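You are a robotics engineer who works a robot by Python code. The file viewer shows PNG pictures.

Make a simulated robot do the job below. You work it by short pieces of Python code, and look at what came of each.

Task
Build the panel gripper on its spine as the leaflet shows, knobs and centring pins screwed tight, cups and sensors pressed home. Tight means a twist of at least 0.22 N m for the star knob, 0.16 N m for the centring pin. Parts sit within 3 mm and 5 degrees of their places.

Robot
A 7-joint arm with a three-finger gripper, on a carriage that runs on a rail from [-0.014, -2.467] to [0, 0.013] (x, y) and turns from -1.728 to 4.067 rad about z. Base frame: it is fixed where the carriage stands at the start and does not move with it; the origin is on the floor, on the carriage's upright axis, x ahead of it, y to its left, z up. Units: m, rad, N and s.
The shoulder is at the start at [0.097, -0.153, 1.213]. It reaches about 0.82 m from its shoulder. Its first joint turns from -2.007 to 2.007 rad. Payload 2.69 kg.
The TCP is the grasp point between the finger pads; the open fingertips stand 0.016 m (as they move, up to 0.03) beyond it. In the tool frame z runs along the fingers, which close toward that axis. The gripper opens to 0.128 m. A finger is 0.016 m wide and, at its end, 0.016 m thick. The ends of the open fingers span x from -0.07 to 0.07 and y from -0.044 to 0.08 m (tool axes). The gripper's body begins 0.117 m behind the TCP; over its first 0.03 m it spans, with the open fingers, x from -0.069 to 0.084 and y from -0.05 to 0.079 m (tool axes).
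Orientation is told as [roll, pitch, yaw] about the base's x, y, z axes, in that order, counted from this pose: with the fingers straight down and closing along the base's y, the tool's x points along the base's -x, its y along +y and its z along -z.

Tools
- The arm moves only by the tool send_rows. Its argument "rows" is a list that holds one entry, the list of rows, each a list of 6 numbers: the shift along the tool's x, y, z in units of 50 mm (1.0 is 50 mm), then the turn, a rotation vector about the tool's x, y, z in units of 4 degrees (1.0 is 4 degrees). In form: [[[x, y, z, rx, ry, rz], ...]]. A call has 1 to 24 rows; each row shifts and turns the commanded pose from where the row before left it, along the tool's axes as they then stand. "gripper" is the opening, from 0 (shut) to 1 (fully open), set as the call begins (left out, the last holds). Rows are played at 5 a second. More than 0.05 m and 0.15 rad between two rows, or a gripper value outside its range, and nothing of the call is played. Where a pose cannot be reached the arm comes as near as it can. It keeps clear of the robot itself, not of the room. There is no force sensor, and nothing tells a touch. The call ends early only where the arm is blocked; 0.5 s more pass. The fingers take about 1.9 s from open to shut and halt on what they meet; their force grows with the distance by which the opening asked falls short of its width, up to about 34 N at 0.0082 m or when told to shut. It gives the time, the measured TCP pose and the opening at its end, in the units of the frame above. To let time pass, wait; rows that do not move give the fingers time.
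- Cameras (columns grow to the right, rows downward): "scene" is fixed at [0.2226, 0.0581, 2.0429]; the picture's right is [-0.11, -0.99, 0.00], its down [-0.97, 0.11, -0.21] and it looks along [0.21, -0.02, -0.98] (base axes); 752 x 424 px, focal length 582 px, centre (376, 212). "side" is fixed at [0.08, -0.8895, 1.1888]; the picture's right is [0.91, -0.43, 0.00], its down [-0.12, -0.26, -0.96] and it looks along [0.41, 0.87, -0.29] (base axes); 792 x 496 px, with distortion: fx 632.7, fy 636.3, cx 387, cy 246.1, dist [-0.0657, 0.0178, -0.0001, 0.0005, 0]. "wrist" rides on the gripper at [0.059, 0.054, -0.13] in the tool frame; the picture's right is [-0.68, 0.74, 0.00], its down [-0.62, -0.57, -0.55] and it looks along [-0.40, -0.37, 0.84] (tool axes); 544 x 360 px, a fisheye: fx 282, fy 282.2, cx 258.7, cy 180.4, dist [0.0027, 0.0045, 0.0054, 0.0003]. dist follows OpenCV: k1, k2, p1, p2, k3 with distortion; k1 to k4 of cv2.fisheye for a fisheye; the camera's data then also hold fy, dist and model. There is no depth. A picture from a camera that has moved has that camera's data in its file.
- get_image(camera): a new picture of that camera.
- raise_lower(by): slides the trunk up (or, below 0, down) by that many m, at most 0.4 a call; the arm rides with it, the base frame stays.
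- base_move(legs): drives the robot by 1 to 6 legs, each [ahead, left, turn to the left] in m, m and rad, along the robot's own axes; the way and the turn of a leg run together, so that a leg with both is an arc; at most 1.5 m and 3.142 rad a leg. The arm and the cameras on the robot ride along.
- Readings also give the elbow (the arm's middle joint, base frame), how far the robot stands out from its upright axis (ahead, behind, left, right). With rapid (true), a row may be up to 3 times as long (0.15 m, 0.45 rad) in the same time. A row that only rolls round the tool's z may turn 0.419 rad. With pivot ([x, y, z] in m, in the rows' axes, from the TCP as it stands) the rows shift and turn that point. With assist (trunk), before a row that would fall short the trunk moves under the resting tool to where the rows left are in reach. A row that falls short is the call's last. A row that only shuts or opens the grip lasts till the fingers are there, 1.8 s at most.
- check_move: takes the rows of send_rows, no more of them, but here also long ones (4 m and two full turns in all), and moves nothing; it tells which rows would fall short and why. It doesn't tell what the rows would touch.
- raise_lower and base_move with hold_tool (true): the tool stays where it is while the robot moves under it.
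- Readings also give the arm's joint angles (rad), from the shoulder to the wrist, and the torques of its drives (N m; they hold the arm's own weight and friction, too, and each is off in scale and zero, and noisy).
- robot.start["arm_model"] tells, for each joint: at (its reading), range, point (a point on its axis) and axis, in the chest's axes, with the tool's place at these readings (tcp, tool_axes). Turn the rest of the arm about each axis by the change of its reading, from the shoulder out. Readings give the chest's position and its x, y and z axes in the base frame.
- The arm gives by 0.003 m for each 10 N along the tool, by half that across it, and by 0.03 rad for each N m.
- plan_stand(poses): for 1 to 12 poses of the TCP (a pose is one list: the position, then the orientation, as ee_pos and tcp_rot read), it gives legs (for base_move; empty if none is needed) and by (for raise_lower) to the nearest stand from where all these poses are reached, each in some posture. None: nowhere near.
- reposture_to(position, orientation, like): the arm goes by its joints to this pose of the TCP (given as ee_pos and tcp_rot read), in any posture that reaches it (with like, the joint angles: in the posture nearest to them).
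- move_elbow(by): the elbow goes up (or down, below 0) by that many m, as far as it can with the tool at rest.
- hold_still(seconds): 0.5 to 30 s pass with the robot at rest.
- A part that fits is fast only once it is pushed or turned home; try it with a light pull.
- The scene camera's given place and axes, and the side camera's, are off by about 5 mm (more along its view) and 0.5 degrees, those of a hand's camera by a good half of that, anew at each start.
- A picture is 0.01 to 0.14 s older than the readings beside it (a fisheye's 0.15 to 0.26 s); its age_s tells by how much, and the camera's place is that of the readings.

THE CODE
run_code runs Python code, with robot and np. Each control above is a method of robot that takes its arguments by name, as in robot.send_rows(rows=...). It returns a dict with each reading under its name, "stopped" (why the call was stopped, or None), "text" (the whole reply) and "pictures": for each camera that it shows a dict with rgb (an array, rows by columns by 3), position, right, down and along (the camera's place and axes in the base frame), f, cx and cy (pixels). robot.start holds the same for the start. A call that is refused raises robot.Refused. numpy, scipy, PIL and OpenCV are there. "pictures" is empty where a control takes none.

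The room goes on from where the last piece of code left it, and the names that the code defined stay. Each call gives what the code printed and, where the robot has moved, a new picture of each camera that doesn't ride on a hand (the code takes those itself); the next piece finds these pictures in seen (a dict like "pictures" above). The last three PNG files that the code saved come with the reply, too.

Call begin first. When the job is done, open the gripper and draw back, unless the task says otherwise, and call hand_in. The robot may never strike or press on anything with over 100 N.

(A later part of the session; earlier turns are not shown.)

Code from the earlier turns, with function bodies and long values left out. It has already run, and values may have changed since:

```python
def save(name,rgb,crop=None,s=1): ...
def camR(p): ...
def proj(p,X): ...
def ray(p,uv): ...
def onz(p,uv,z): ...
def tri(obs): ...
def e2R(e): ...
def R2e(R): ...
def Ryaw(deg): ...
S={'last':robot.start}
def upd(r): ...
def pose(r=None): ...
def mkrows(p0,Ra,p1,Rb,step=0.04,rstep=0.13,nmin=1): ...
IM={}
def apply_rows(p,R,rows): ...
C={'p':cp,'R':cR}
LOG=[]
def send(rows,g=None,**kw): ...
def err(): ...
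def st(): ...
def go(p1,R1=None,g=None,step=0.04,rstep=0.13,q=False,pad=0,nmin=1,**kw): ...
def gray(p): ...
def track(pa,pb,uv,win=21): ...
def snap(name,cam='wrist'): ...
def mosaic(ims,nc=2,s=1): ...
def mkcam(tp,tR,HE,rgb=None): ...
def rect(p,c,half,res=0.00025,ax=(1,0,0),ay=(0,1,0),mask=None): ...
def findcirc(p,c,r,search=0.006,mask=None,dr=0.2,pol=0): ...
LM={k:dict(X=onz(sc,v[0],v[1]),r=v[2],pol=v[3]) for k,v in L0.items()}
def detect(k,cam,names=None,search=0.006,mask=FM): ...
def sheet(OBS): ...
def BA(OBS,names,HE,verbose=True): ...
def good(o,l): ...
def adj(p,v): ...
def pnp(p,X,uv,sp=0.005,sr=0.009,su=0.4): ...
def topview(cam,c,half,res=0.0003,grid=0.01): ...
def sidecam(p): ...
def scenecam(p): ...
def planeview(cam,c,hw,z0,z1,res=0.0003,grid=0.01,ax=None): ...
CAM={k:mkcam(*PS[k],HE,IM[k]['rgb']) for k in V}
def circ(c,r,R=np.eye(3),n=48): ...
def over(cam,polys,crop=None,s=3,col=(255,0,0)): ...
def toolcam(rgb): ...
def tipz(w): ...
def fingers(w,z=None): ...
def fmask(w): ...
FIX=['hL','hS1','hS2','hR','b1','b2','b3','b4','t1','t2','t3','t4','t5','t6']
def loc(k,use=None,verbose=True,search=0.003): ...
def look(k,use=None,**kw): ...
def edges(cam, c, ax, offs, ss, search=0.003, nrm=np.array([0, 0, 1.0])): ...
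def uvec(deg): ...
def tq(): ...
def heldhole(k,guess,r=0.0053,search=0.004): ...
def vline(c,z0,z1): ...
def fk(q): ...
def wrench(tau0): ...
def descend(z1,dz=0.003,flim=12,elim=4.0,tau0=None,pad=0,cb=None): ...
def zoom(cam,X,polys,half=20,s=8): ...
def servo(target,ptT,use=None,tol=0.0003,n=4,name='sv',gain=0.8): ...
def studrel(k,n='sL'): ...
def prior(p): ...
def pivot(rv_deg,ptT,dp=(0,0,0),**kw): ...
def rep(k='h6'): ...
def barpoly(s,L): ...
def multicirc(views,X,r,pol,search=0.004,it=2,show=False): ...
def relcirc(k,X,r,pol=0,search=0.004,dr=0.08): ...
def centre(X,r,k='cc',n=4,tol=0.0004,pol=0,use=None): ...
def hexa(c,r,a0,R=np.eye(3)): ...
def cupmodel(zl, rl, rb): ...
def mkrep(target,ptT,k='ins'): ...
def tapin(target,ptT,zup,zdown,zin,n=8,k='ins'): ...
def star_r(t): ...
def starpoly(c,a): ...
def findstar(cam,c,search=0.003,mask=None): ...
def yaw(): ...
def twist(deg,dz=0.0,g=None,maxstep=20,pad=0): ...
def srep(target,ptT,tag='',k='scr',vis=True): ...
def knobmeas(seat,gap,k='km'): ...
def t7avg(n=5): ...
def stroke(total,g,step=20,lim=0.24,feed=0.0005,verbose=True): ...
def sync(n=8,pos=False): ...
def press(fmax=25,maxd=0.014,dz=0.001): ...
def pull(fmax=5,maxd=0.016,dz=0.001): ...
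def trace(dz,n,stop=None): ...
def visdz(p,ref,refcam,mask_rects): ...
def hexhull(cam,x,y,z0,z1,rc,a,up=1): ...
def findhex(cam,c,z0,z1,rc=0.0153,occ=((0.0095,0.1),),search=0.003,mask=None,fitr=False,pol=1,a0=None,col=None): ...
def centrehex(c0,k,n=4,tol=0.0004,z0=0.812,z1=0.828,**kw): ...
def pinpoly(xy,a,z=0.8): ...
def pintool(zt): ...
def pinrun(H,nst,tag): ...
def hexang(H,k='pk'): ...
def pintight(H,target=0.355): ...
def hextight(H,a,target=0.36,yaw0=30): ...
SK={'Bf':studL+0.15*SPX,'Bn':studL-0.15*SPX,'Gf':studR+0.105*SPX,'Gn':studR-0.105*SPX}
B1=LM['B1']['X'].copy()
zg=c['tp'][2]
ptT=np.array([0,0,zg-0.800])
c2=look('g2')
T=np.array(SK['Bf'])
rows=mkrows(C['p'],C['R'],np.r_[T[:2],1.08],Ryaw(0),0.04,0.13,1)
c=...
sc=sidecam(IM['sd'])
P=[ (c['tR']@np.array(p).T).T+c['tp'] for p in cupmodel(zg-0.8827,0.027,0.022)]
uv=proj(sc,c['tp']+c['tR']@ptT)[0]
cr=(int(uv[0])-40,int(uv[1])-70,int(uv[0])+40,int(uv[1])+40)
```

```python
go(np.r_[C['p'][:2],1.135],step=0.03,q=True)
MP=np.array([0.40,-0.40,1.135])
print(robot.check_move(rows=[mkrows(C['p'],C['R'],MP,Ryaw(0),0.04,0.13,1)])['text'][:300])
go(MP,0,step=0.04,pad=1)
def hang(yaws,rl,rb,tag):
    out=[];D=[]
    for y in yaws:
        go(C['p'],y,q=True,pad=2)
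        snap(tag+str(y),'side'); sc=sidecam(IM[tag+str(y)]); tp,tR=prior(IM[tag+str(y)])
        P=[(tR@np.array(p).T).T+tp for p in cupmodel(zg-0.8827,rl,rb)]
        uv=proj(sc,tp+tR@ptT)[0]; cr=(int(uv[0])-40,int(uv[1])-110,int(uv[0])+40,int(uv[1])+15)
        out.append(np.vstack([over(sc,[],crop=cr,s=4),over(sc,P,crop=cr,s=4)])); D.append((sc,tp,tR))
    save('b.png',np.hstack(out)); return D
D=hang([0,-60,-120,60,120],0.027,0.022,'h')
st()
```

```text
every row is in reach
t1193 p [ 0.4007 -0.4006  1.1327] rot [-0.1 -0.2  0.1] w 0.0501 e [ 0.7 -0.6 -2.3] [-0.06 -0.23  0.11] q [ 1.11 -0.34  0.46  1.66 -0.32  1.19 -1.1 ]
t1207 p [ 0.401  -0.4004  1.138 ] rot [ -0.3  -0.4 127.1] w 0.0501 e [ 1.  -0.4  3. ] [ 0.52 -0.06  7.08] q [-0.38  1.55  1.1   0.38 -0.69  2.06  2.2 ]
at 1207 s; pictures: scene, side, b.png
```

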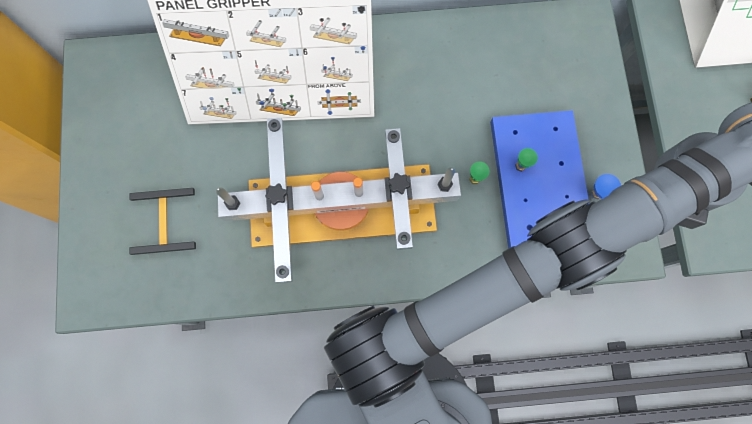

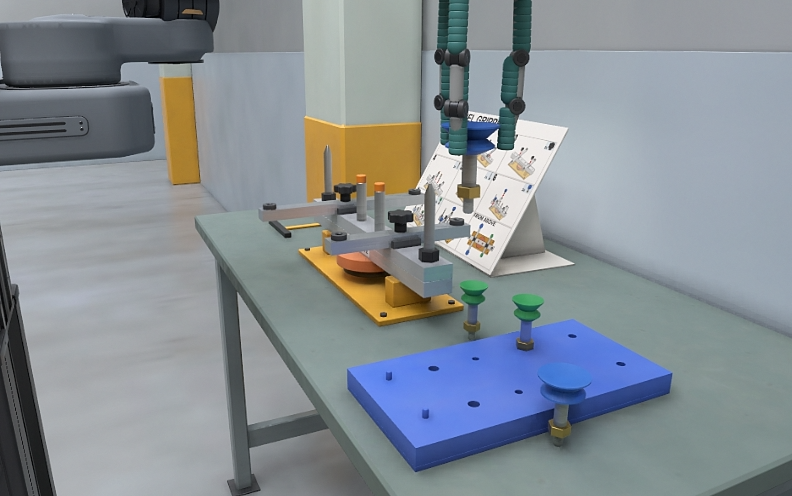

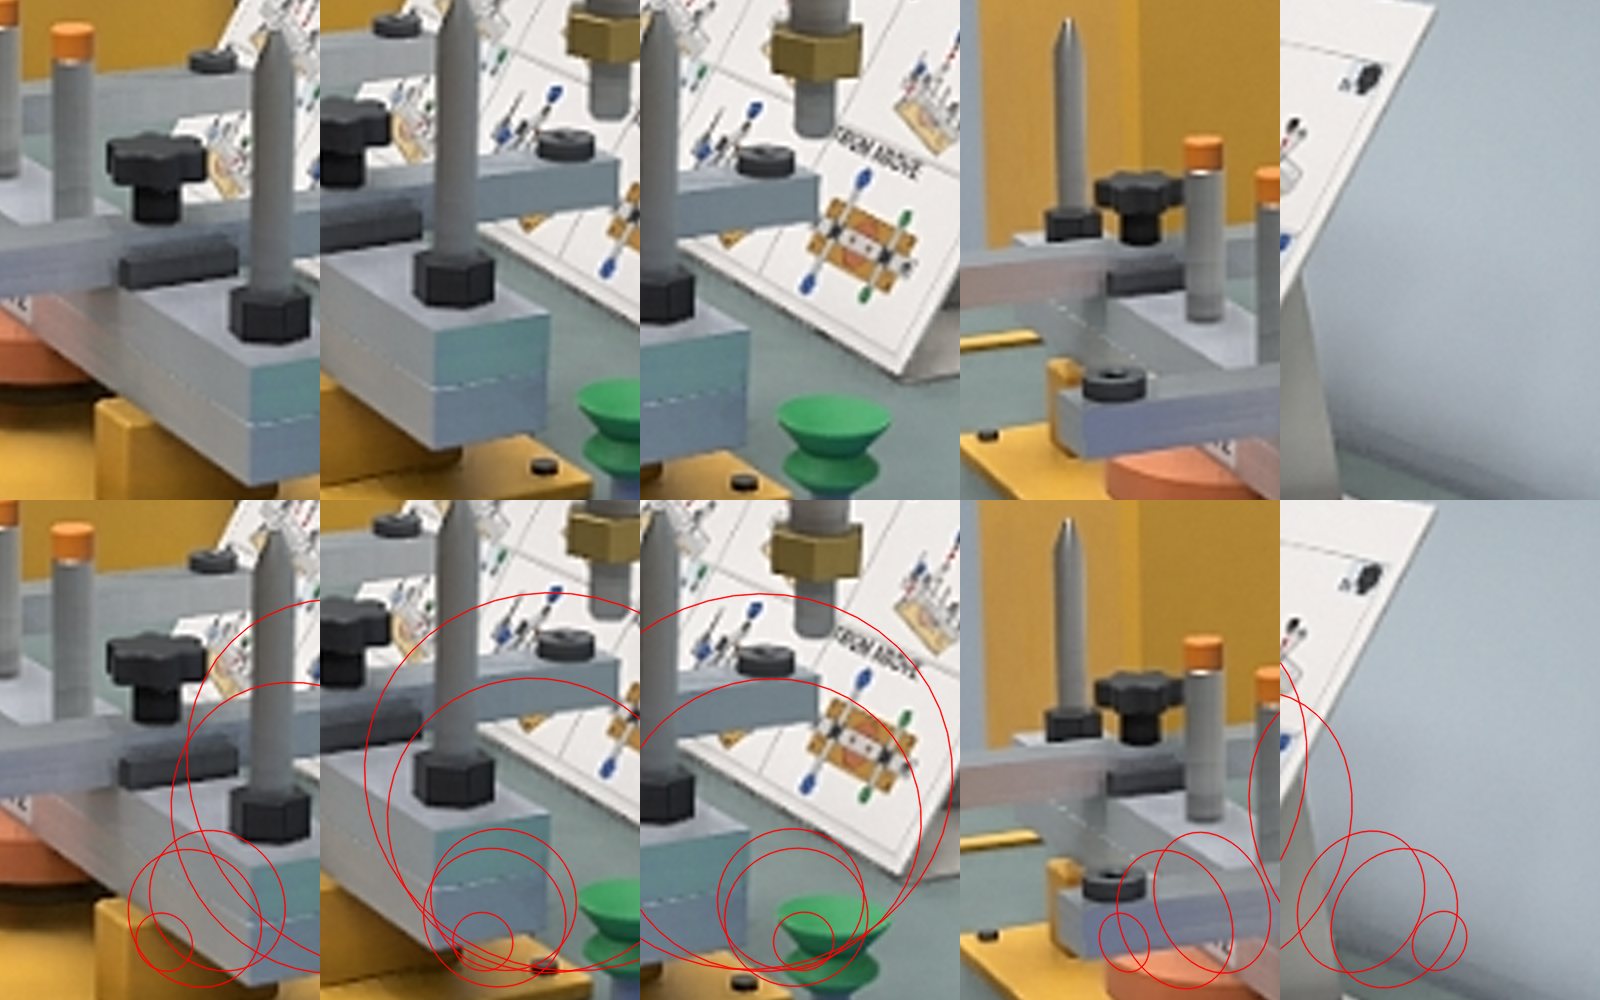

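```python
for L in LOG[-7:]:
    r=L[2]; print(np.round(r['ee_pos'],4),np.degrees(r['tcp_rot']).round(1),np.round(r['joint angles'],2),r.get('elbow'),r['stopped'],r['grip_width'])
print(S['last'].keys()); print(S['last'].get('text','')[:1500])
out=[]
for y in [0,-60,-120,60,120]:
    p=IM['h'+str(y)]; sc=sidecam(p); tp,tR=p['tcp'],p['R']
    P=[(tR@np.array(q).T).T+tp for q in cupmodel(zg-0.8827,0.027,0.022)]
    uv=proj(sc,tp+tR@ptT)[0]; cr=(int(uv[0])-40,int(uv[1])-110,int(uv[0])+40,int(uv[1])+15)
    out.append(np.vstack([over(sc,[],crop=cr,s=4),over(sc,P,crop=cr,s=4)]))
save('b.png',np.hstack(out))
```

```text
[ 0.4007 -0.4006  1.1327] [-0.1 -0.2  0.1] [ 1.11 -0.34  0.46  1.66 -0.32  1.19 -1.1 ] [0.2422, -0.2504, 1.5084] None 0.0501
[ 0.4004 -0.4008  1.1322] [ 0.1 -0.2  0.1] [ 1.11 -0.34  0.46  1.67 -0.32  1.19 -1.1 ] [0.2422, -0.2504, 1.5084] None 0.0501
[ 0.4001 -0.3994  1.1351] [  0.2  -0.1 -59.9] [ 0.97 -0.15  0.44  1.7  -0.32  1.18 -0.11] [0.2494, -0.2433, 1.5077] None 0.0501
[ 0.4    -0.4003  1.1347] [  -0.1    0.  -120. ] [ 0.86  0.01  0.44  1.7  -0.33  1.18  0.9 ] [0.2617, -0.2356, 1.5109] None 0.0501
[ 0.4005 -0.4003  1.1362] [ 0.1 -0.3 70.6] [-0.36  1.53  1.18  0.13 -0.85  2.31  3.03] [0.3139, -0.1983, 1.3205] None 0.0501
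[ 0.3992 -0.4003  1.1367] [ 0.2 -0.7 67.1] [-0.33  1.5   1.21  0.07 -0.91  2.4   3.03] [0.3166, -0.2064, 1.3172] None 0.0501
[ 0.401  -0.4004  1.138 ] [ -0.3  -0.4 127.1] [-0.38  1.55  1.1   0.38 -0.69  2.06  2.2 ] [0.3118, -0.1902, 1.361] None 0.0501
dict_keys(['stopped', 'text', 't', 'ee_pos', 'tcp_rot', 'grip_width', 'joint angles', 'joint torques', 'elbow', "joints allow a turn about the tool's z of", 'trunk travel left (down, up)', 'robot x, y, heading', 'stands out', 'chest position', 'chest axes', 'pictures'])
t: 1206.8
ee_pos: [0.401, -0.4004, 1.138]
tcp_rot: [-0.006, -0.007, 2.218]
grip_width: 0.0501
joint angles: [-0.382, 1.553, 1.098, 0.382, -0.689, 2.056, 2.203]
joint torques: [-0.47, -0.22, -17.48, -5.56, -0.13, 0.04, 0.09]
elbow: [0.3118, -0.1902, 1.361]
joints allow a turn about the tool's z of: [1.047, -5.585]
trunk travel left (down, up): [-0.863, 0.127]
robot x, y, heading: [0.001, 0.0018, 0.004]
stands out: [0.471, 0.219, 0.223, 2.678]
chest position: [-0.0005, -0.0001, 1.2623]
chest axes: [[1.0, 0.0, -0.0003], [0.0, 1.0, 0.0002], [0.0003, -0.0002, 1.0]]
at 1207 s; pictures: b.png
```

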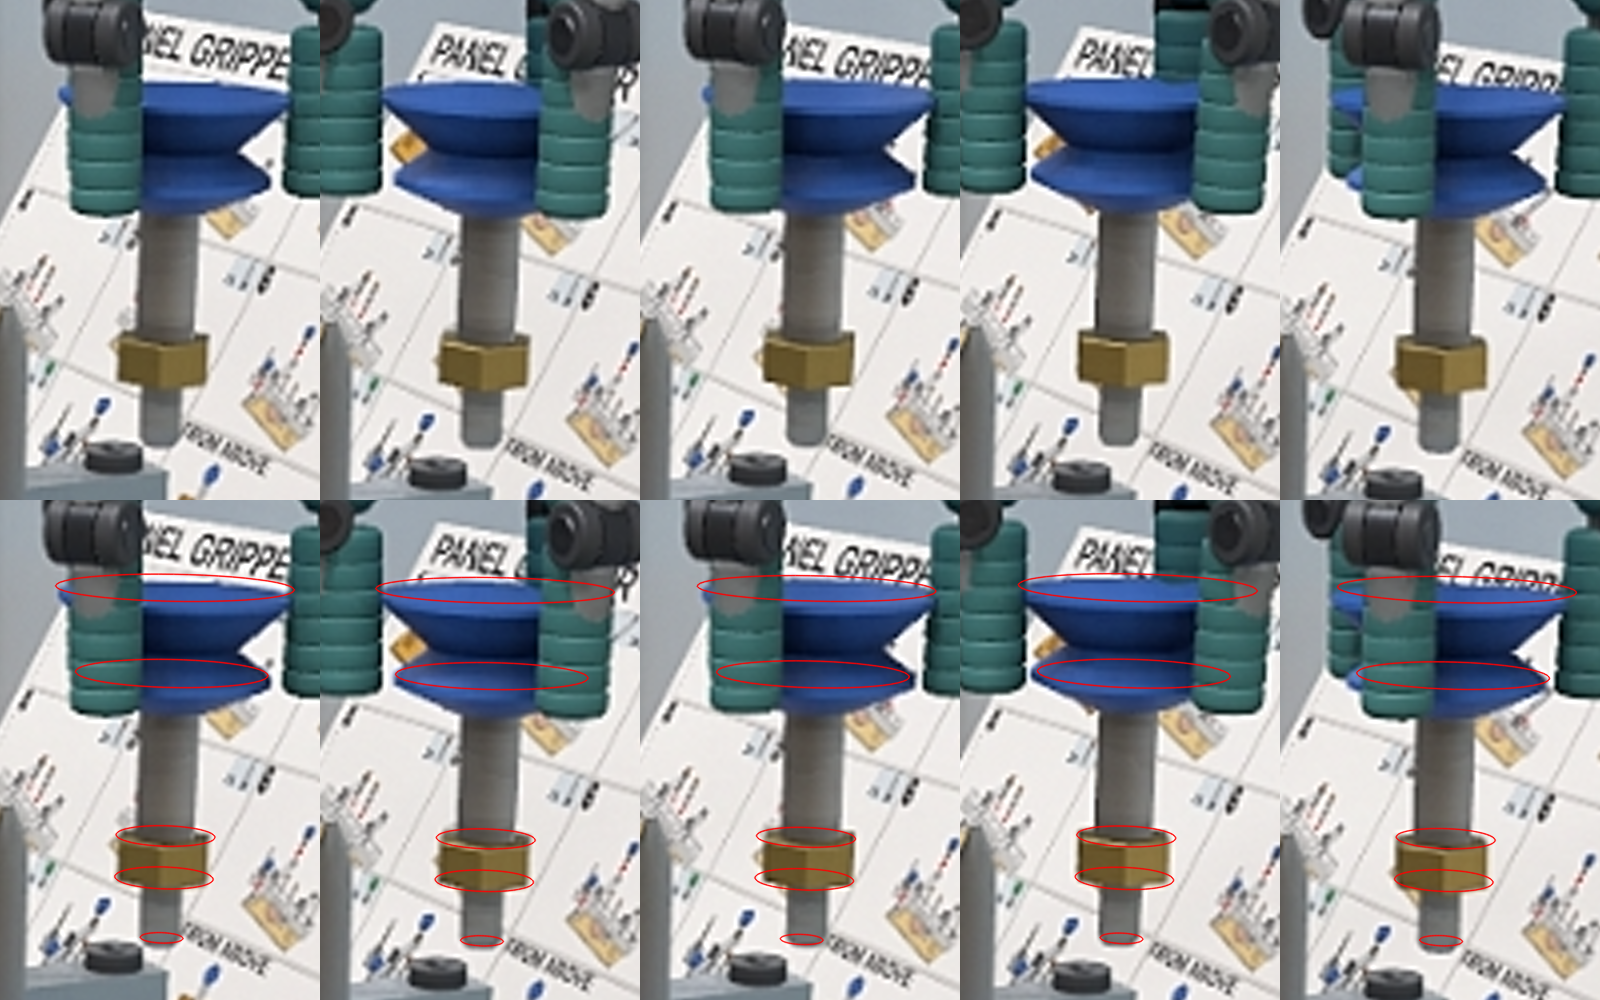

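```python
C['R']=Ryaw(127.1)
for y in (180,-120,-60,0):
    go(C['p'],y,pad=1); print(S['last']['elbow'])
```

```text
t1209 p [ 0.3997 -0.4001  1.1354] rot [  -0.6   -0.2 -179.9] w 0.0501 e [-0.3 -0.1  0.4] [0.57 0.17 0.15] q [-0.35  1.52  1.01  0.58 -0.61  1.9   1.36]
[0.3079, -0.1901, 1.3834]
t1211 p [ 0.3995 -0.4005  1.1377] rot [  -0.5    0.4 -119.8] w 0.0501 e [-0.5 -0.5  2.7] [0.6  0.25 0.2 ] q [-0.25  1.41  0.89  0.79 -0.56  1.78  0.37]
[0.3049, -0.1887, 1.4076]
t1213 p [ 0.4005 -0.3996  1.1363] rot [  0.1   0.4 -59.9] w 0.0501 e [0.5 0.4 1.3] [0.38 0.15 0.07] q [-0.21  1.37  0.83  0.92 -0.51  1.68 -0.62]
[0.3058, -0.1869, 1.4238]
t1216 p [ 0.3993 -0.4002  1.1366] rot [0.4 0.2 0.2] w 0.0501 e [-0.7 -0.2  1.6] [0.4  0.23 0.17] q [-0.1   1.25  0.75  1.05 -0.48  1.61 -1.64]
[0.3074, -0.1895, 1.436]
at 1215 s; pictures: scene, side
```

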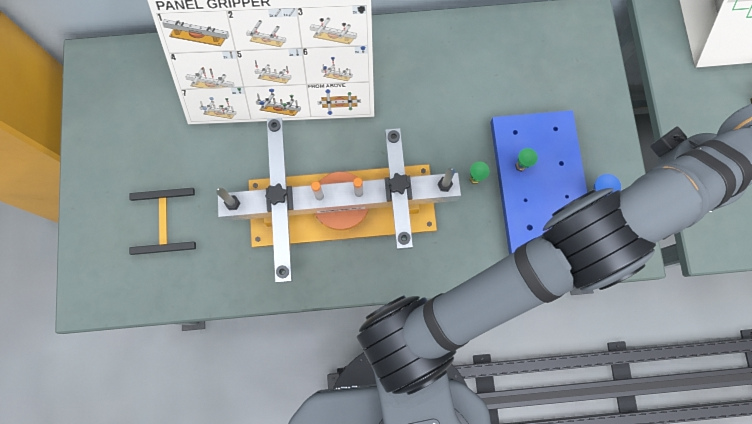

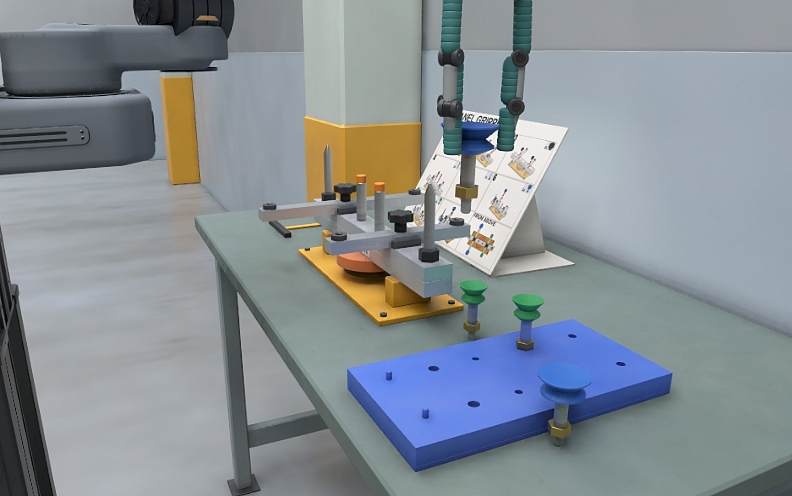

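```python
go([0.40,-0.40,1.17],0,q=True)
r=upd(robot.reposture_to(position=[0.40,-0.40,1.17],orientation=[0,0,0],like=[1.11,-0.34,0.46,1.66,-0.32,1.19,-1.1]))
print(r['text']); C['p']=np.array([0.40,-0.40,1.17]); C['R']=Ryaw(0); st()
c=look('g3')
save('a.png',over(toolcam(c['rgb']),cupmodel(zg-0.8827,0.027,0.022),crop=(140,60,380,300),s=3))
```

```text
t: 1219.1
ee_pos: [0.3996, -0.3993, 1.1708]
tcp_rot: [-0.002, 0.0, 0.0]
grip_width: 0.0501
joint angles: [1.042, -0.25, 0.396, 1.587, -0.387, 1.368, -1.178]
joint torques: [-1.41, 0.04, -12.11, -5.42, -0.16, 0.15, 0.06]
elbow: [0.2393, -0.2376, 1.5115]
trunk travel left (down, up): [-0.877, 0.113]
robot x, y, heading: [0.001, 0.0018, 0.004]
stands out: [0.469, 0.219, 0.223, 2.678]
chest position: [0.0001, 0.0004, 1.2597]
chest axes: [[1.0, 0.0, -0.0002], [0.0, 1.0, 0.0001], [0.0002, -0.0001, 1.0]]
t1219 p [ 0.3996 -0.3993  1.1708] rot [-0.1  0.   0. ] w 0.0501 e [-0.4  0.7  0.8] [-0.11  0.    0.  ] q [ 1.04 -0.25  0.4   1.59 -0.39  1.37 -1.18]
g3 tcp [ 0.4    -0.4     1.1703] rot [-0.07 -0.02 -0.02] d_cmd [-0.   0.   0.3] [] []
at 1219 s; pictures: scene, side, a.png
```

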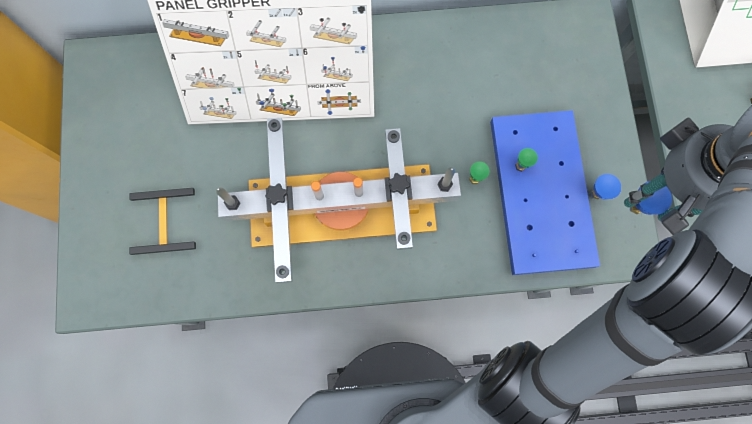

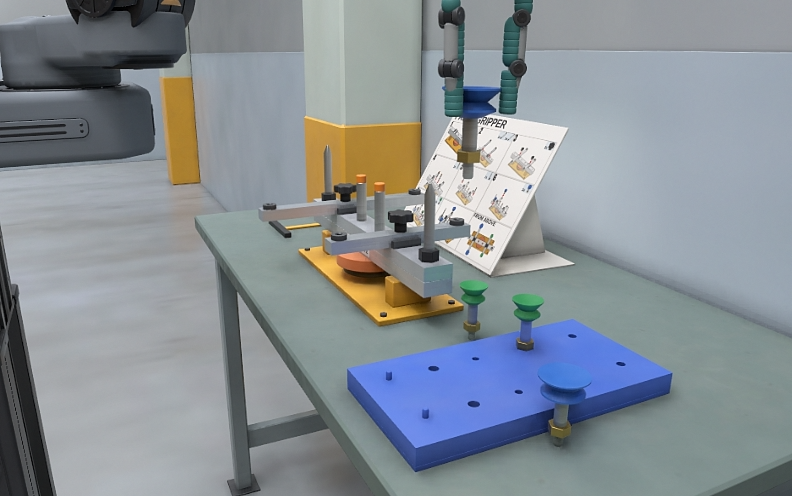

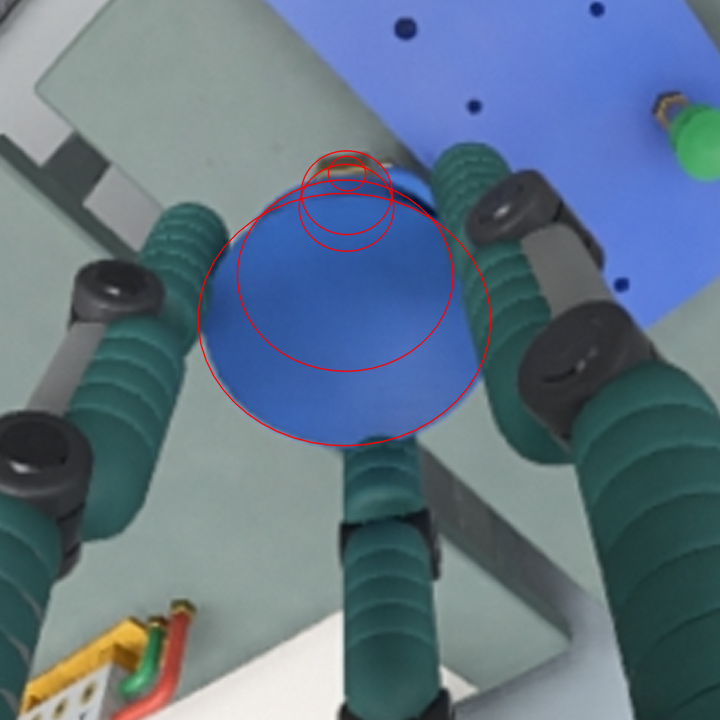

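```python
go(np.r_[T[:2],1.14],0,step=0.04,q=True)
go(np.r_[T[:2],1.05],step=0.025,pad=2)
go(np.r_[T[:2],1.026],step=0.008,pad=2)
c=servo(T,ptT,n=4,gain=0.7)
c=look('sv')
tau0=tq()
ok=descend(1.014,0.002,tau0=tau0,flim=8,elim=3.5,cb=mkrep(T,ptT))
save('a.png',over(CAM['ins'],[circ(np.r_[T[:2],0.928],0.0056),circ(np.r_[T[:2],0.9242],0.013)],s=2))
```

```text
t1226 p [0.6699 0.2185 1.0517] rot [-0.1  0.   0. ] w 0.0501 e [-2.6  0.6  1.7] [-0.11  0.    0.  ] q [-0.11 -0.31  1.04  0.89 -0.41  1.43  0.01]
t1227 p [0.6721 0.2176 1.0255] rot [-0.1  0.   0. ] w 0.0501 e [-0.4 -0.3 -0.5] [-0.11  0.    0.  ] q [-0.1  -0.32  1.09  0.91 -0.38  1.35  0.04]
  servo [2.33 1.14 0.  ] z 0.9357 [-0.06  0.01 -0.04]
  servo [0.83 1.24 0.  ] z 0.9358 [-0.08  0.   -0.01]
  servo [-1.38 -1.12  0.  ] z 0.9364 [-0.05 -0.04  0.  ]
  servo [-0.61  0.48  0.  ] z 0.9352 [-0.09 -0.    0.01]
sv tcp [0.6731 0.2176 1.0251] rot [-0.09 -0.    0.01] d_cmd [-0.6 -1.2 -0.9] ['s1'] [0.]
z 1.0240 e [-0.6 -1.3 -0.2] a [-0.1  0.   0. ] F [-0.6 -0.3  1. ] Mz 0.07 w 0.0501
      rel [ 0.57 -0.72  5.79]
z 1.0220 e [-1.8 -1.9 -0.5] a [-0.1  0.   0. ] F [-0.5 -0.   0.2] Mz 0.04 w 0.0501
      rel [ 0.65 -1.37  4.26]
z 1.0200 e [-0.8 -1.1 -0.3] a [-0.1  0.   0. ] F [-0.6 -0.3  1.1] Mz 0.01 w 0.0501
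      rel [ 0.95 -0.84  2.48]
z 1.0180 e [-2.4 -1.9 -1. ] a [-0.1  0.   0. ] F [ 0.1  0.3 -0.3] Mz -0.08 w 0.0501
      rel [ 0.4  -1.61 -1.4 ]
z 1.0160 e [-1.7 -0.9 -0.9] a [-0.1  0.   0. ] F [-0.1  0.5 -0.4] Mz 0.07 w 0.0501
      rel [ 0.85 -1.03 -2.2 ]
z 1.0140 e [-0.5 -0.8 -1.2] a [-0.1  0.1  0. ] F [-0.9 -0.2  0.3] Mz 0.03 w 0.0501
      rel [ 0.06 -1.31 -4.1 ]
at 1234 s; pictures: scene, side, a.png
```

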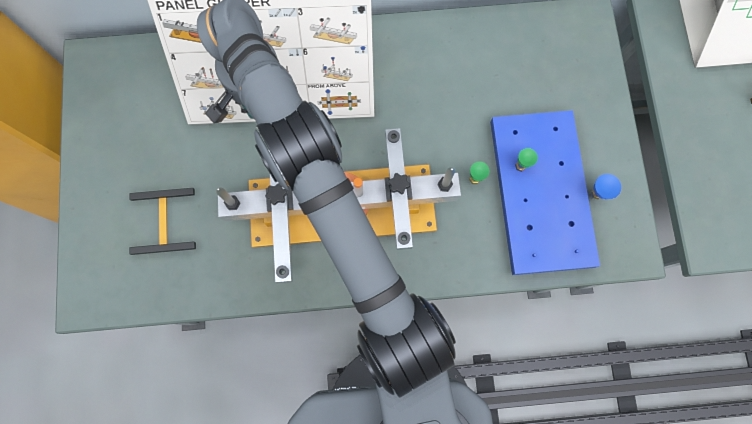

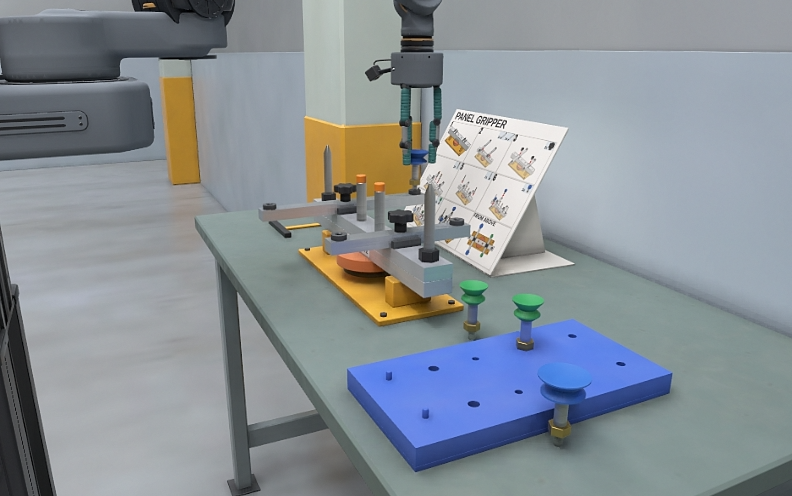

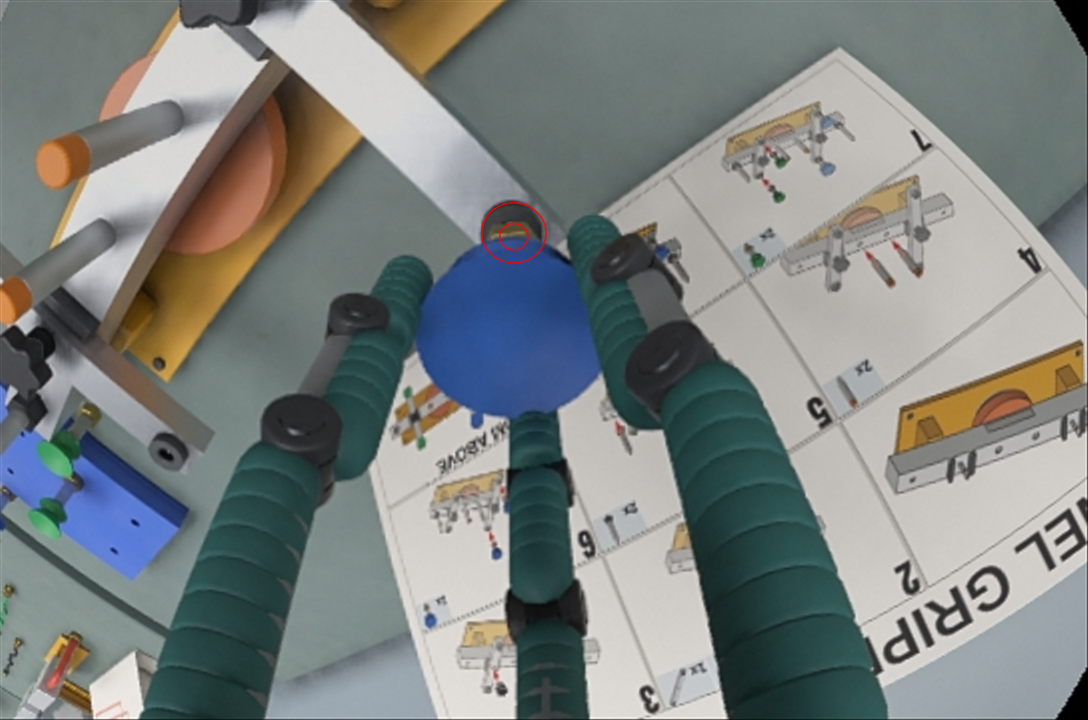

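```python
ok=descend(1.006,0.002,tau0=tau0,flim=8,elim=3.5,cb=mkrep(T,ptT))
press(20,maxd=0.014)
c=look('p1'); print((c['tp']+c['tR']@ptT-T)*1000)
snap('sd','side'); sc=sidecam(IM['sd']); uv=proj(sc,T)[0]; cr=(int(uv[0])-40,int(uv[1])-70,int(uv[0])+40,int(uv[1])+25)
save('b.png',over(sc,[],crop=cr,s=7))
save('a.png',over(toolcam(c['rgb']),cupmodel(zg-0.8827,0.027,0.022),crop=(140,60,380,300),s=3))
```

```text
z 1.0120 e [-0.7 -0.3  0.9] a [-0.2  0.2  0.1] F [-1.9 -0.3  1.1] Mz -0.01 w 0.0501
      rel [ 0.43 -0.24 -5.22]
z 1.0100 e [-1.5 -1.1 -0.1] a [-0.1  0.   0. ] F [-0.6  0.3  0.5] Mz -0.05 w 0.0501
      rel [-0.03 -1.29 -6.72]
z 1.0080 e [-2.  -1.5 -0.1] a [-0.1  0.   0. ] F [-0.4 -0.  -0.1] Mz -0.02 w 0.0501
      rel [-0.39 -1.57 -9.87]
z 1.0060 e [-1.4 -1.4 -0.6] a [-0.1  0.2 -0.1] F [-2.7 -0.4  1.7] Mz 0.01 w 0.0501
      rel [  0.18  -0.78 -12.38]
  cz 1.0050 z 1.0046 ez -0.4 F [-3.2 -0.2  3. ] w 0.0501
  cz 1.0040 z 1.0039 ez -0.1 F [-2.6  0.3  1.3] w 0.0501
  cz 1.0030 z 1.0037 ez 0.7 F [-3.5 -0.2  3.9] w 0.0501
  cz 1.0020 z 1.0011 ez -0.9 F [-2.2 -0.6 -0.3] w 0.0501
  cz 1.0010 z 1.0011 ez 0.1 F [-3.4 -1.3  0.2] w 0.0501
  cz 1.0000 z 1.0011 ez 1.1 F [-3.9 -1.7  2.1] w 0.0501
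  cz 0.9990 z 1.0011 ez 2.1 F [-3.6 -1.3  4.2] w 0.0501
  cz 0.9980 z 1.0011 ez 3.1 F [-4.8 -1.7  5.5] w 0.0501
  cz 0.9970 z 1.0010 ez 4.0 F [-5.1 -1.6  9.6] w 0.0501
  cz 0.9960 z 1.0010 ez 5.0 F [-4.7 -1.1 12.4] w 0.0501
  cz 0.9950 z 1.0010 ez 6.0 F [-6.4 -1.6 10.8] w 0.0501
  cz 0.9940 z 1.0010 ez 7.0 F [-5.4 -1.8 13.6] w 0.0501
  cz 0.9930 z 1.0010 ez 8.0 F [-5.6 -2.2 18.2] w 0.0501
  cz 0.9920 z 1.0010 ez 9.0 F [-5.4 -1.3 20.4] w 0.0501
p1 tcp [0.6715 0.2172 1.0009] rot [-0.05 -0.22  0.01] d_cmd [-2.2 -1.6  8.9] ['s1'] [0.]
[ -0.6645  -0.8304 -16.9816]
at 1241 s; pictures: scene, side, b.png, a.png
```

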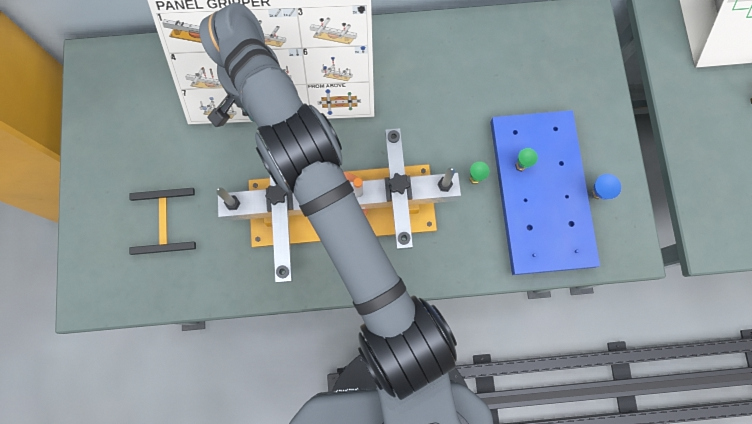

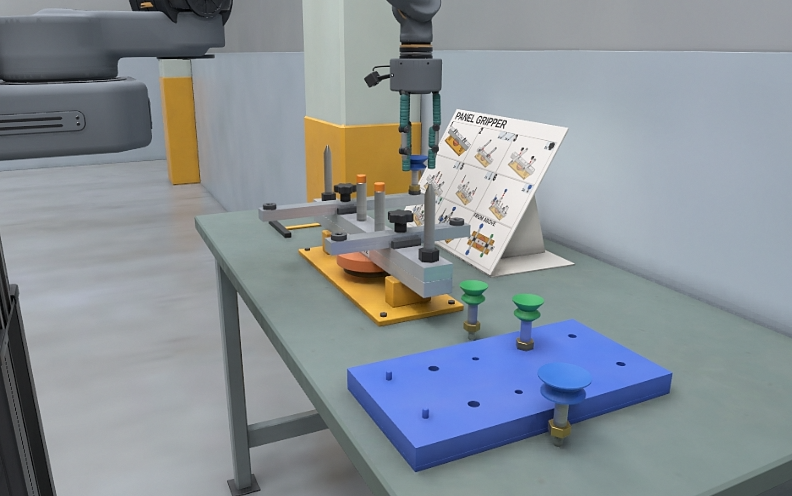

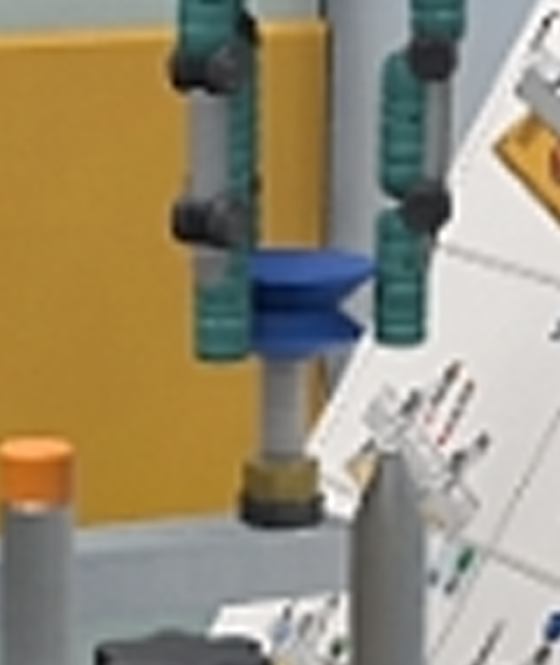

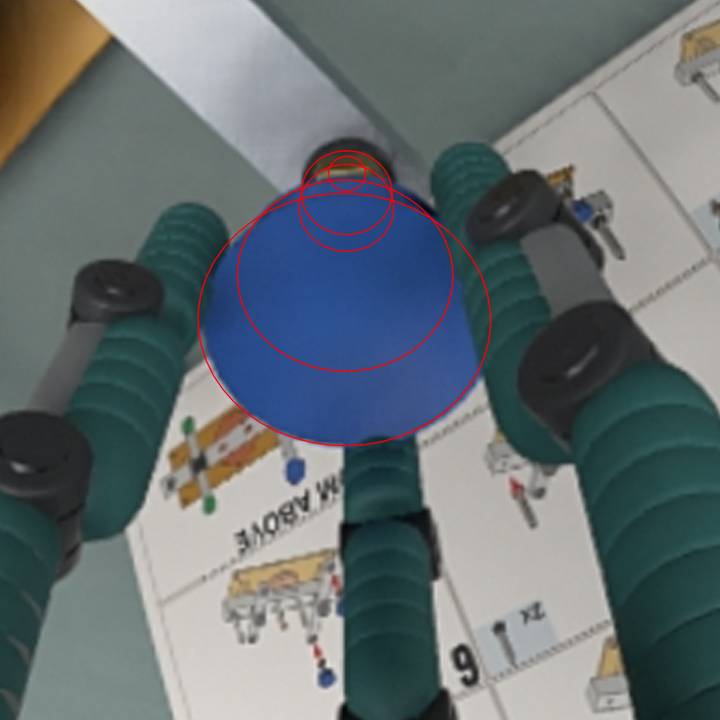

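```python
go(np.r_[C['p'][:2],1.000],step=0.003,q=True,pad=1); print(wrench(tau0).round(1))
pull(3.2,maxd=0.005)
press(16,maxd=0.014)
go(np.r_[C['p'][:2],1.000],step=0.003,q=True,pad=1); print(wrench(tau0).round(1))
```

```text
[-6.2 -1.4  5.   0.1]
  up cz 1.0010 z 1.0011 ez 0.1 F [-4.5 -0.6  0.8]
  up cz 1.0020 z 1.0011 ez -0.9 F [-5.8 -1.   0.2]
  up cz 1.0030 z 1.0011 ez -1.9 F [-4.4 -0.3 -5.4]
  cz 1.0020 z 1.0011 ez -0.9 F [-5.  -0.4 -2.3] w 0.0501
  cz 1.0010 z 1.0011 ez 0.1 F [-4.7 -0.4  1.8] w 0.0501
  cz 1.0000 z 1.0011 ez 1.1 F [-6.7 -1.3  3.6] w 0.0501
  cz 0.9990 z 1.0011 ez 2.1 F [-5.6 -0.6  5.3] w 0.0501
  cz 0.9980 z 1.0010 ez 3.0 F [-4.8 -0.3  6.4] w 0.0501
  cz 0.9970 z 1.0010 ez 4.0 F [-5.7 -0.6  9.3] w 0.0501
  cz 0.9960 z 1.0010 ez 5.0 F [-5.9 -2.  10.8] w 0.0501
  cz 0.9950 z 1.0010 ez 6.0 F [-5.4 -1.7 12.5] w 0.0501
  cz 0.9940 z 1.0010 ez 7.0 F [-5.2 -1.7 14.3] w 0.0501
  cz 0.9930 z 1.0010 ez 8.0 F [-3.3 -1.  17.9] w 0.0501
[-4.4 -1.4  4.5  0. ]
at 1247 s; pictures: scene, side
```

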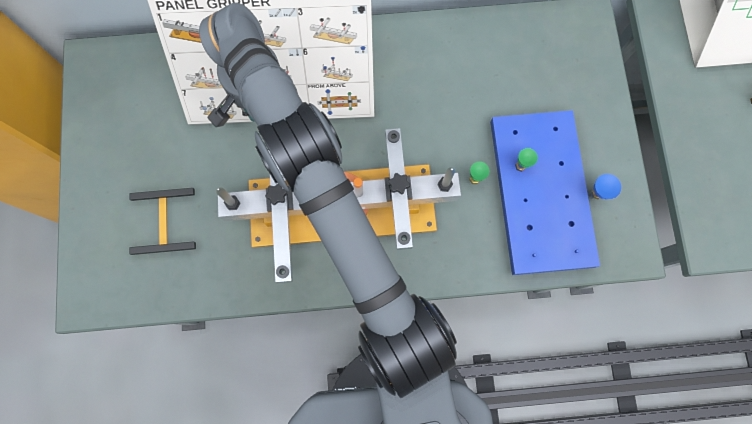

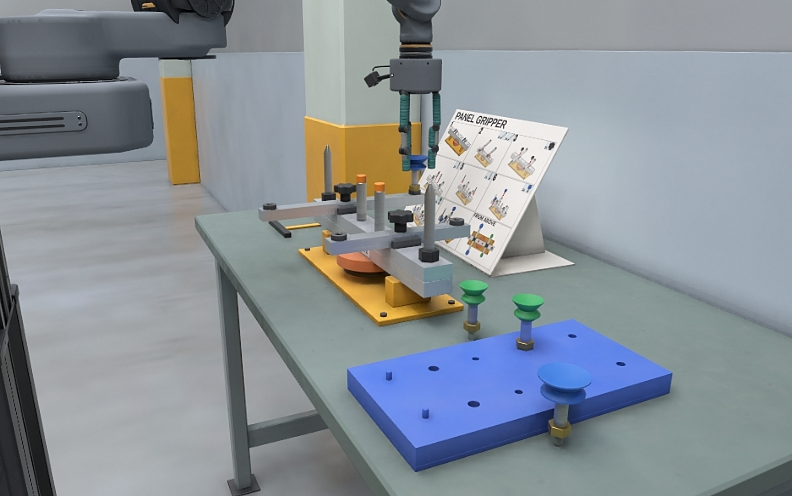

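```python
go(C['p']+[-0.0015,-0.001,0],q=True,pad=1); print(wrench(tau0).round(1))
send([[0]*6]*3,0.45); send([[0]*6]*3,0.62)
go(np.r_[C['p'][:2],1.04],step=0.012,pad=1)
c=look('r1'); 
o=findcirc(c,np.r_[T[:2],0.9945],0.027,0.004,c['mask'],dr=0.08); print(o and (o['X'],o['r'],o['rms']))
save('a.png',over(c,[circ(np.r_[T[:2],0.9945],0.027)],s=2))
go(np.r_[C['p'][:2],1.09],step=0.03,q=True)
B2=LM['B2']['X'].copy()
go([0.64,-0.15,1.09],q=True)
go(np.r_[B2[:2],1.05],pad=1)
go(np.r_[B2[:2],0.96],step=0.025,pad=2)
d=centre(B2,0.027,'c1',n=1)
save('b.png',over(CAM['c1'],[circ(B2,0.027)],s=2))
```

```text
[-1.7 -0.1  4.3  0. ]
t1251 p [0.6724 0.2178 1.0409] rot [-0.1  0.2 -0.1] w 0.0793 e [0.2 0.  0.9] [-0.06  0.23 -0.06] q [-0.12 -0.3   1.07  0.88 -0.4   1.41  0.01]
r1 tcp [0.6723 0.2171 1.0407] rot [-0.    0.13 -0.04] d_cmd [ 0.1 -0.7  0.7] ['s1'] [0.]
(array([0.6723, 0.2182, 0.9945]), np.float64(0.02701017472374356), 0.8385813384384321)
t1258 p [ 0.49   -0.4563  1.0502] rot [-0.1  0.2  0.1] w 0.0793 e [ 0.7 -1.5  0.2] [-0.06  0.23  0.06] q [ 0.82 -0.01  0.92  1.15 -0.35  1.25 -1.16]
t1259 p [ 0.4897 -0.4542  0.9596] rot [-0.1  0.2  0.1] w 0.0793 e [ 0.4  0.6 -0.4] [-0.06  0.23  0.06] q [ 0.81  0.01  1.1   1.2  -0.27  0.99 -1.08]
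  centre d [0.17 0.76] X [ 0.4892 -0.4546  0.8827] r 27.03 rms 0.17 frac 1.00 z 0.9588
at 1259 s; pictures: scene, side, a.png, b.png
```

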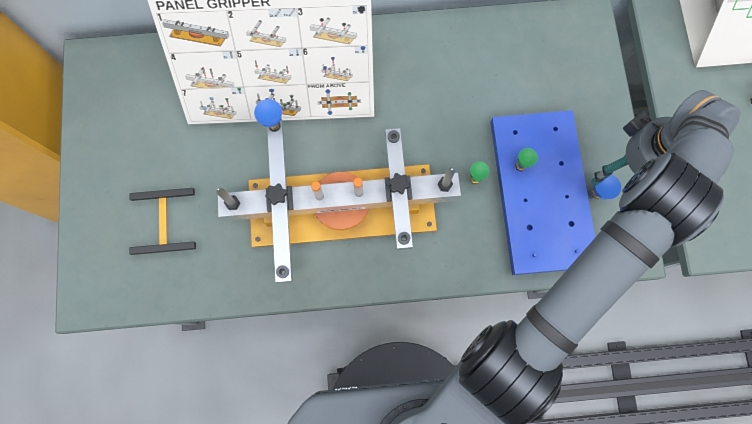

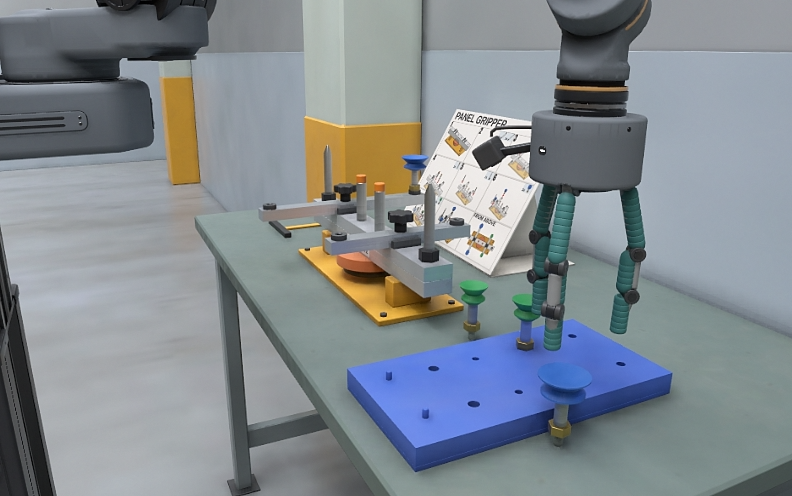

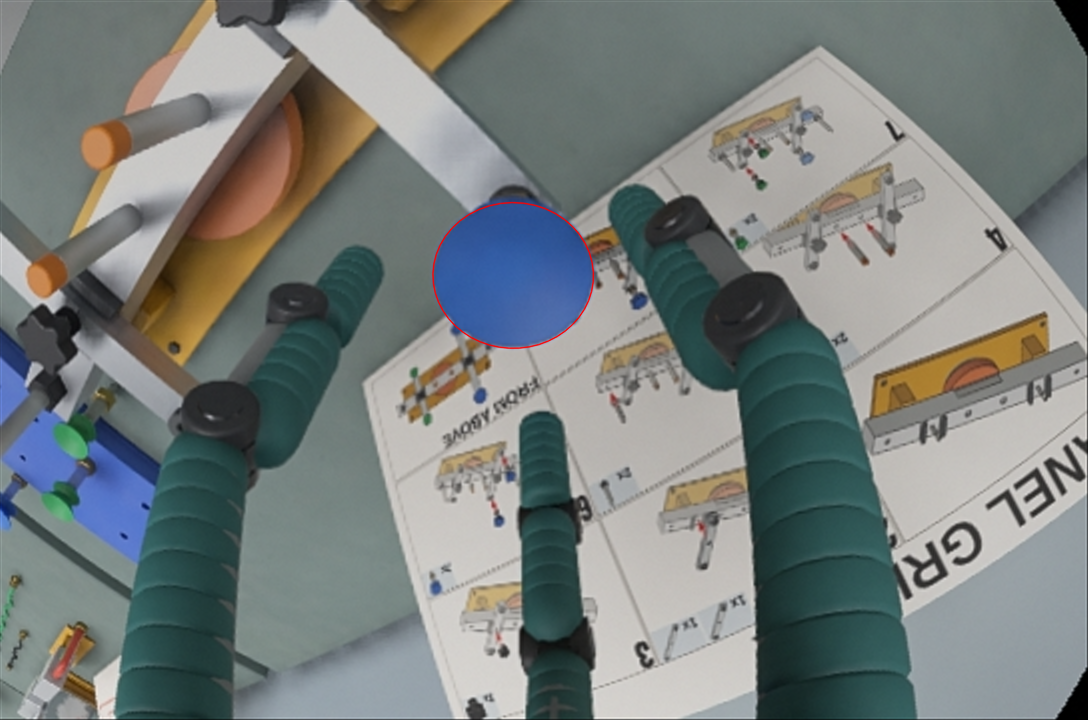

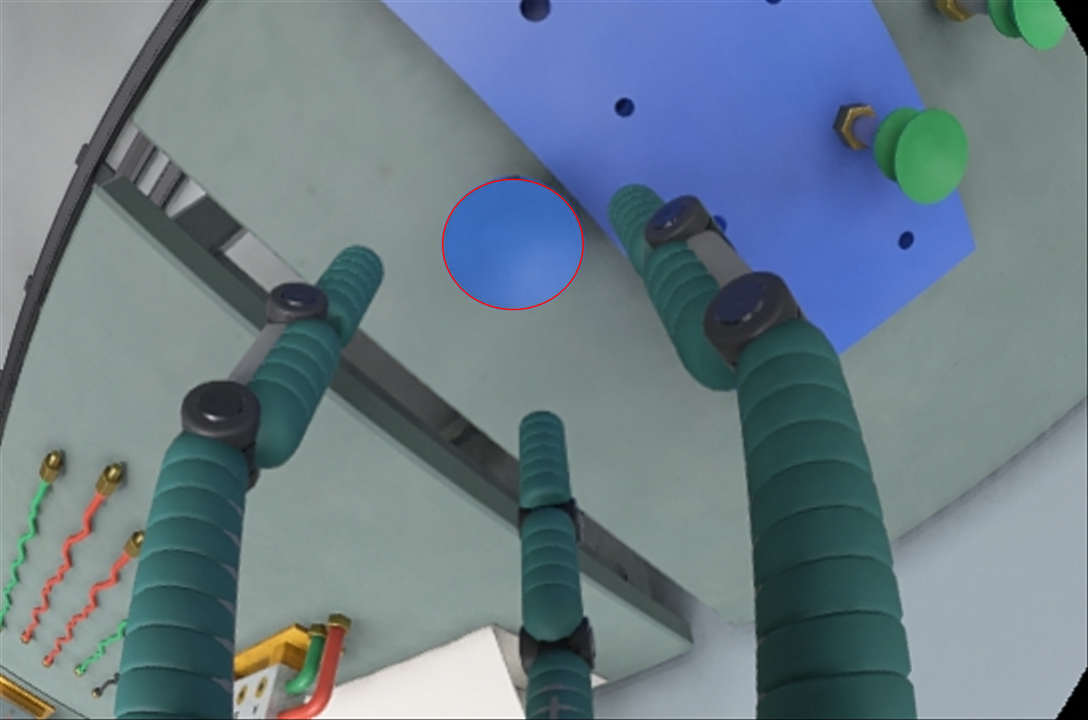

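```python
go(np.r_[C['p'][:2],0.92],step=0.015,pad=2,q=True)
d=centre(B2,0.027,'c2',n=2,tol=0.001)
assert d is not None and np.linalg.norm(d)<0.003
go(np.r_[C['p'][:2],0.889],step=0.008,pad=2)
d=centre(B2,0.027,'c3',n=4,tol=0.0007)
assert d is not None and np.linalg.norm(d)<0.0015
for g in (0.49,0.45,0.42,0.39,0.32):
    send([[0]*6]*3,g); print(g,S['last']['grip_width'])
c=look('g1'); zg=c['tp'][2]; print(c['tp'],zg)
ptT=np.array([0,0,zg-0.800])
go(C['p']+[0,0,0.04],step=0.008,pad=1)
c2=look('g2')
save('a.png',np.hstack([over(toolcam(c['rgb']),cupmodel(zg-0.8827,0.027,0.022),crop=(140,60,380,300),s=3),over(toolcam(c2['rgb']),cupmodel(zg-0.8827,0.027,0.022),crop=(140,60,380,300),s=3)]))
def hang(yaws,rl,rb,tag):
    out=[]
    for y in yaws:
        assert abs(y-yaw())<150
        go(C['p'],y,q=True,pad=2)
        p=snap(tag+str(y),'side'); sc=sidecam(p); tp,tR=p['tcp'],p['R']
        P=[(tR@np.array(q).T).T+tp for q in cupmodel(ptT[2]-0.0827,rl,rb)]
        uv=proj(sc,tp+tR@ptT)[0]; cr=(int(uv[0])-40,int(uv[1])-110,int(uv[0])+40,int(uv[1])+15)
        out.append(over(sc,P,crop=cr,s=6))
    save('b.png',np.hstack(out))
go([0.42,-0.42,1.135],q=True)
hang([0,-80,0],0.027,0.022,'h')
```

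```text
centre d [0.52 0.96] X [ 0.4892 -0.4545  0.8827] r 27.02 rms 0.55 frac 1.00 z 0.9197
  centre d [-0.47  0.05] X [ 0.4892 -0.4544  0.8827] r 26.98 rms 0.56 frac 1.00 z 0.9192
t1262 p [ 0.4888 -0.4539  0.8886] rot [-0.1  0.2 -0.1] w 0.0793 e [-0.8  0.1 -0.4] [-0.06  0.23 -0.06] q [ 0.8   0.02  1.28  1.12 -0.23  0.87 -1.04]
  centre d [0.72 1.5 ] X [ 0.489  -0.4541  0.8827] r 26.86 rms 0.83 frac 0.90 z 0.8877
  centre d [0.01 0.23] X [ 0.4892 -0.4542  0.8827] r 26.86 rms 0.81 frac 0.92 z 0.8877
0.49 0.0631
0.45 0.0575
0.42 0.0539
0.39 0.0503
0.32 0.05
g1 tcp [ 0.4892 -0.4533  0.8886] rot [-0.02  0.17 -0.06] d_cmd [-0.9 -0.4 -0.4] ['t1', 't2', 't4', 't6'] [0.3 0.1 0.1 0.1]
[ 0.4892 -0.4533  0.8886] 0.88855060448612
t1270 p [ 0.4884 -0.4531  0.9293] rot [-0.1  0.2  0.1] w 0.05 e [-1.8 -0.2  0.3] [-0.06  0.23  0.06] q [ 0.8   0.02  1.16  1.19 -0.25  0.92 -1.06]
g2 tcp [ 0.4896 -0.4538  0.9289] rot [-0.06  0.15 -0.04] d_cmd [-0.5 -0.9 -0.1] ['t1', 't2', 't4', 't6'] [0.4 0.  0.1 0.1]
at 1278 s; pictures: scene, side, a.png, b.png
```

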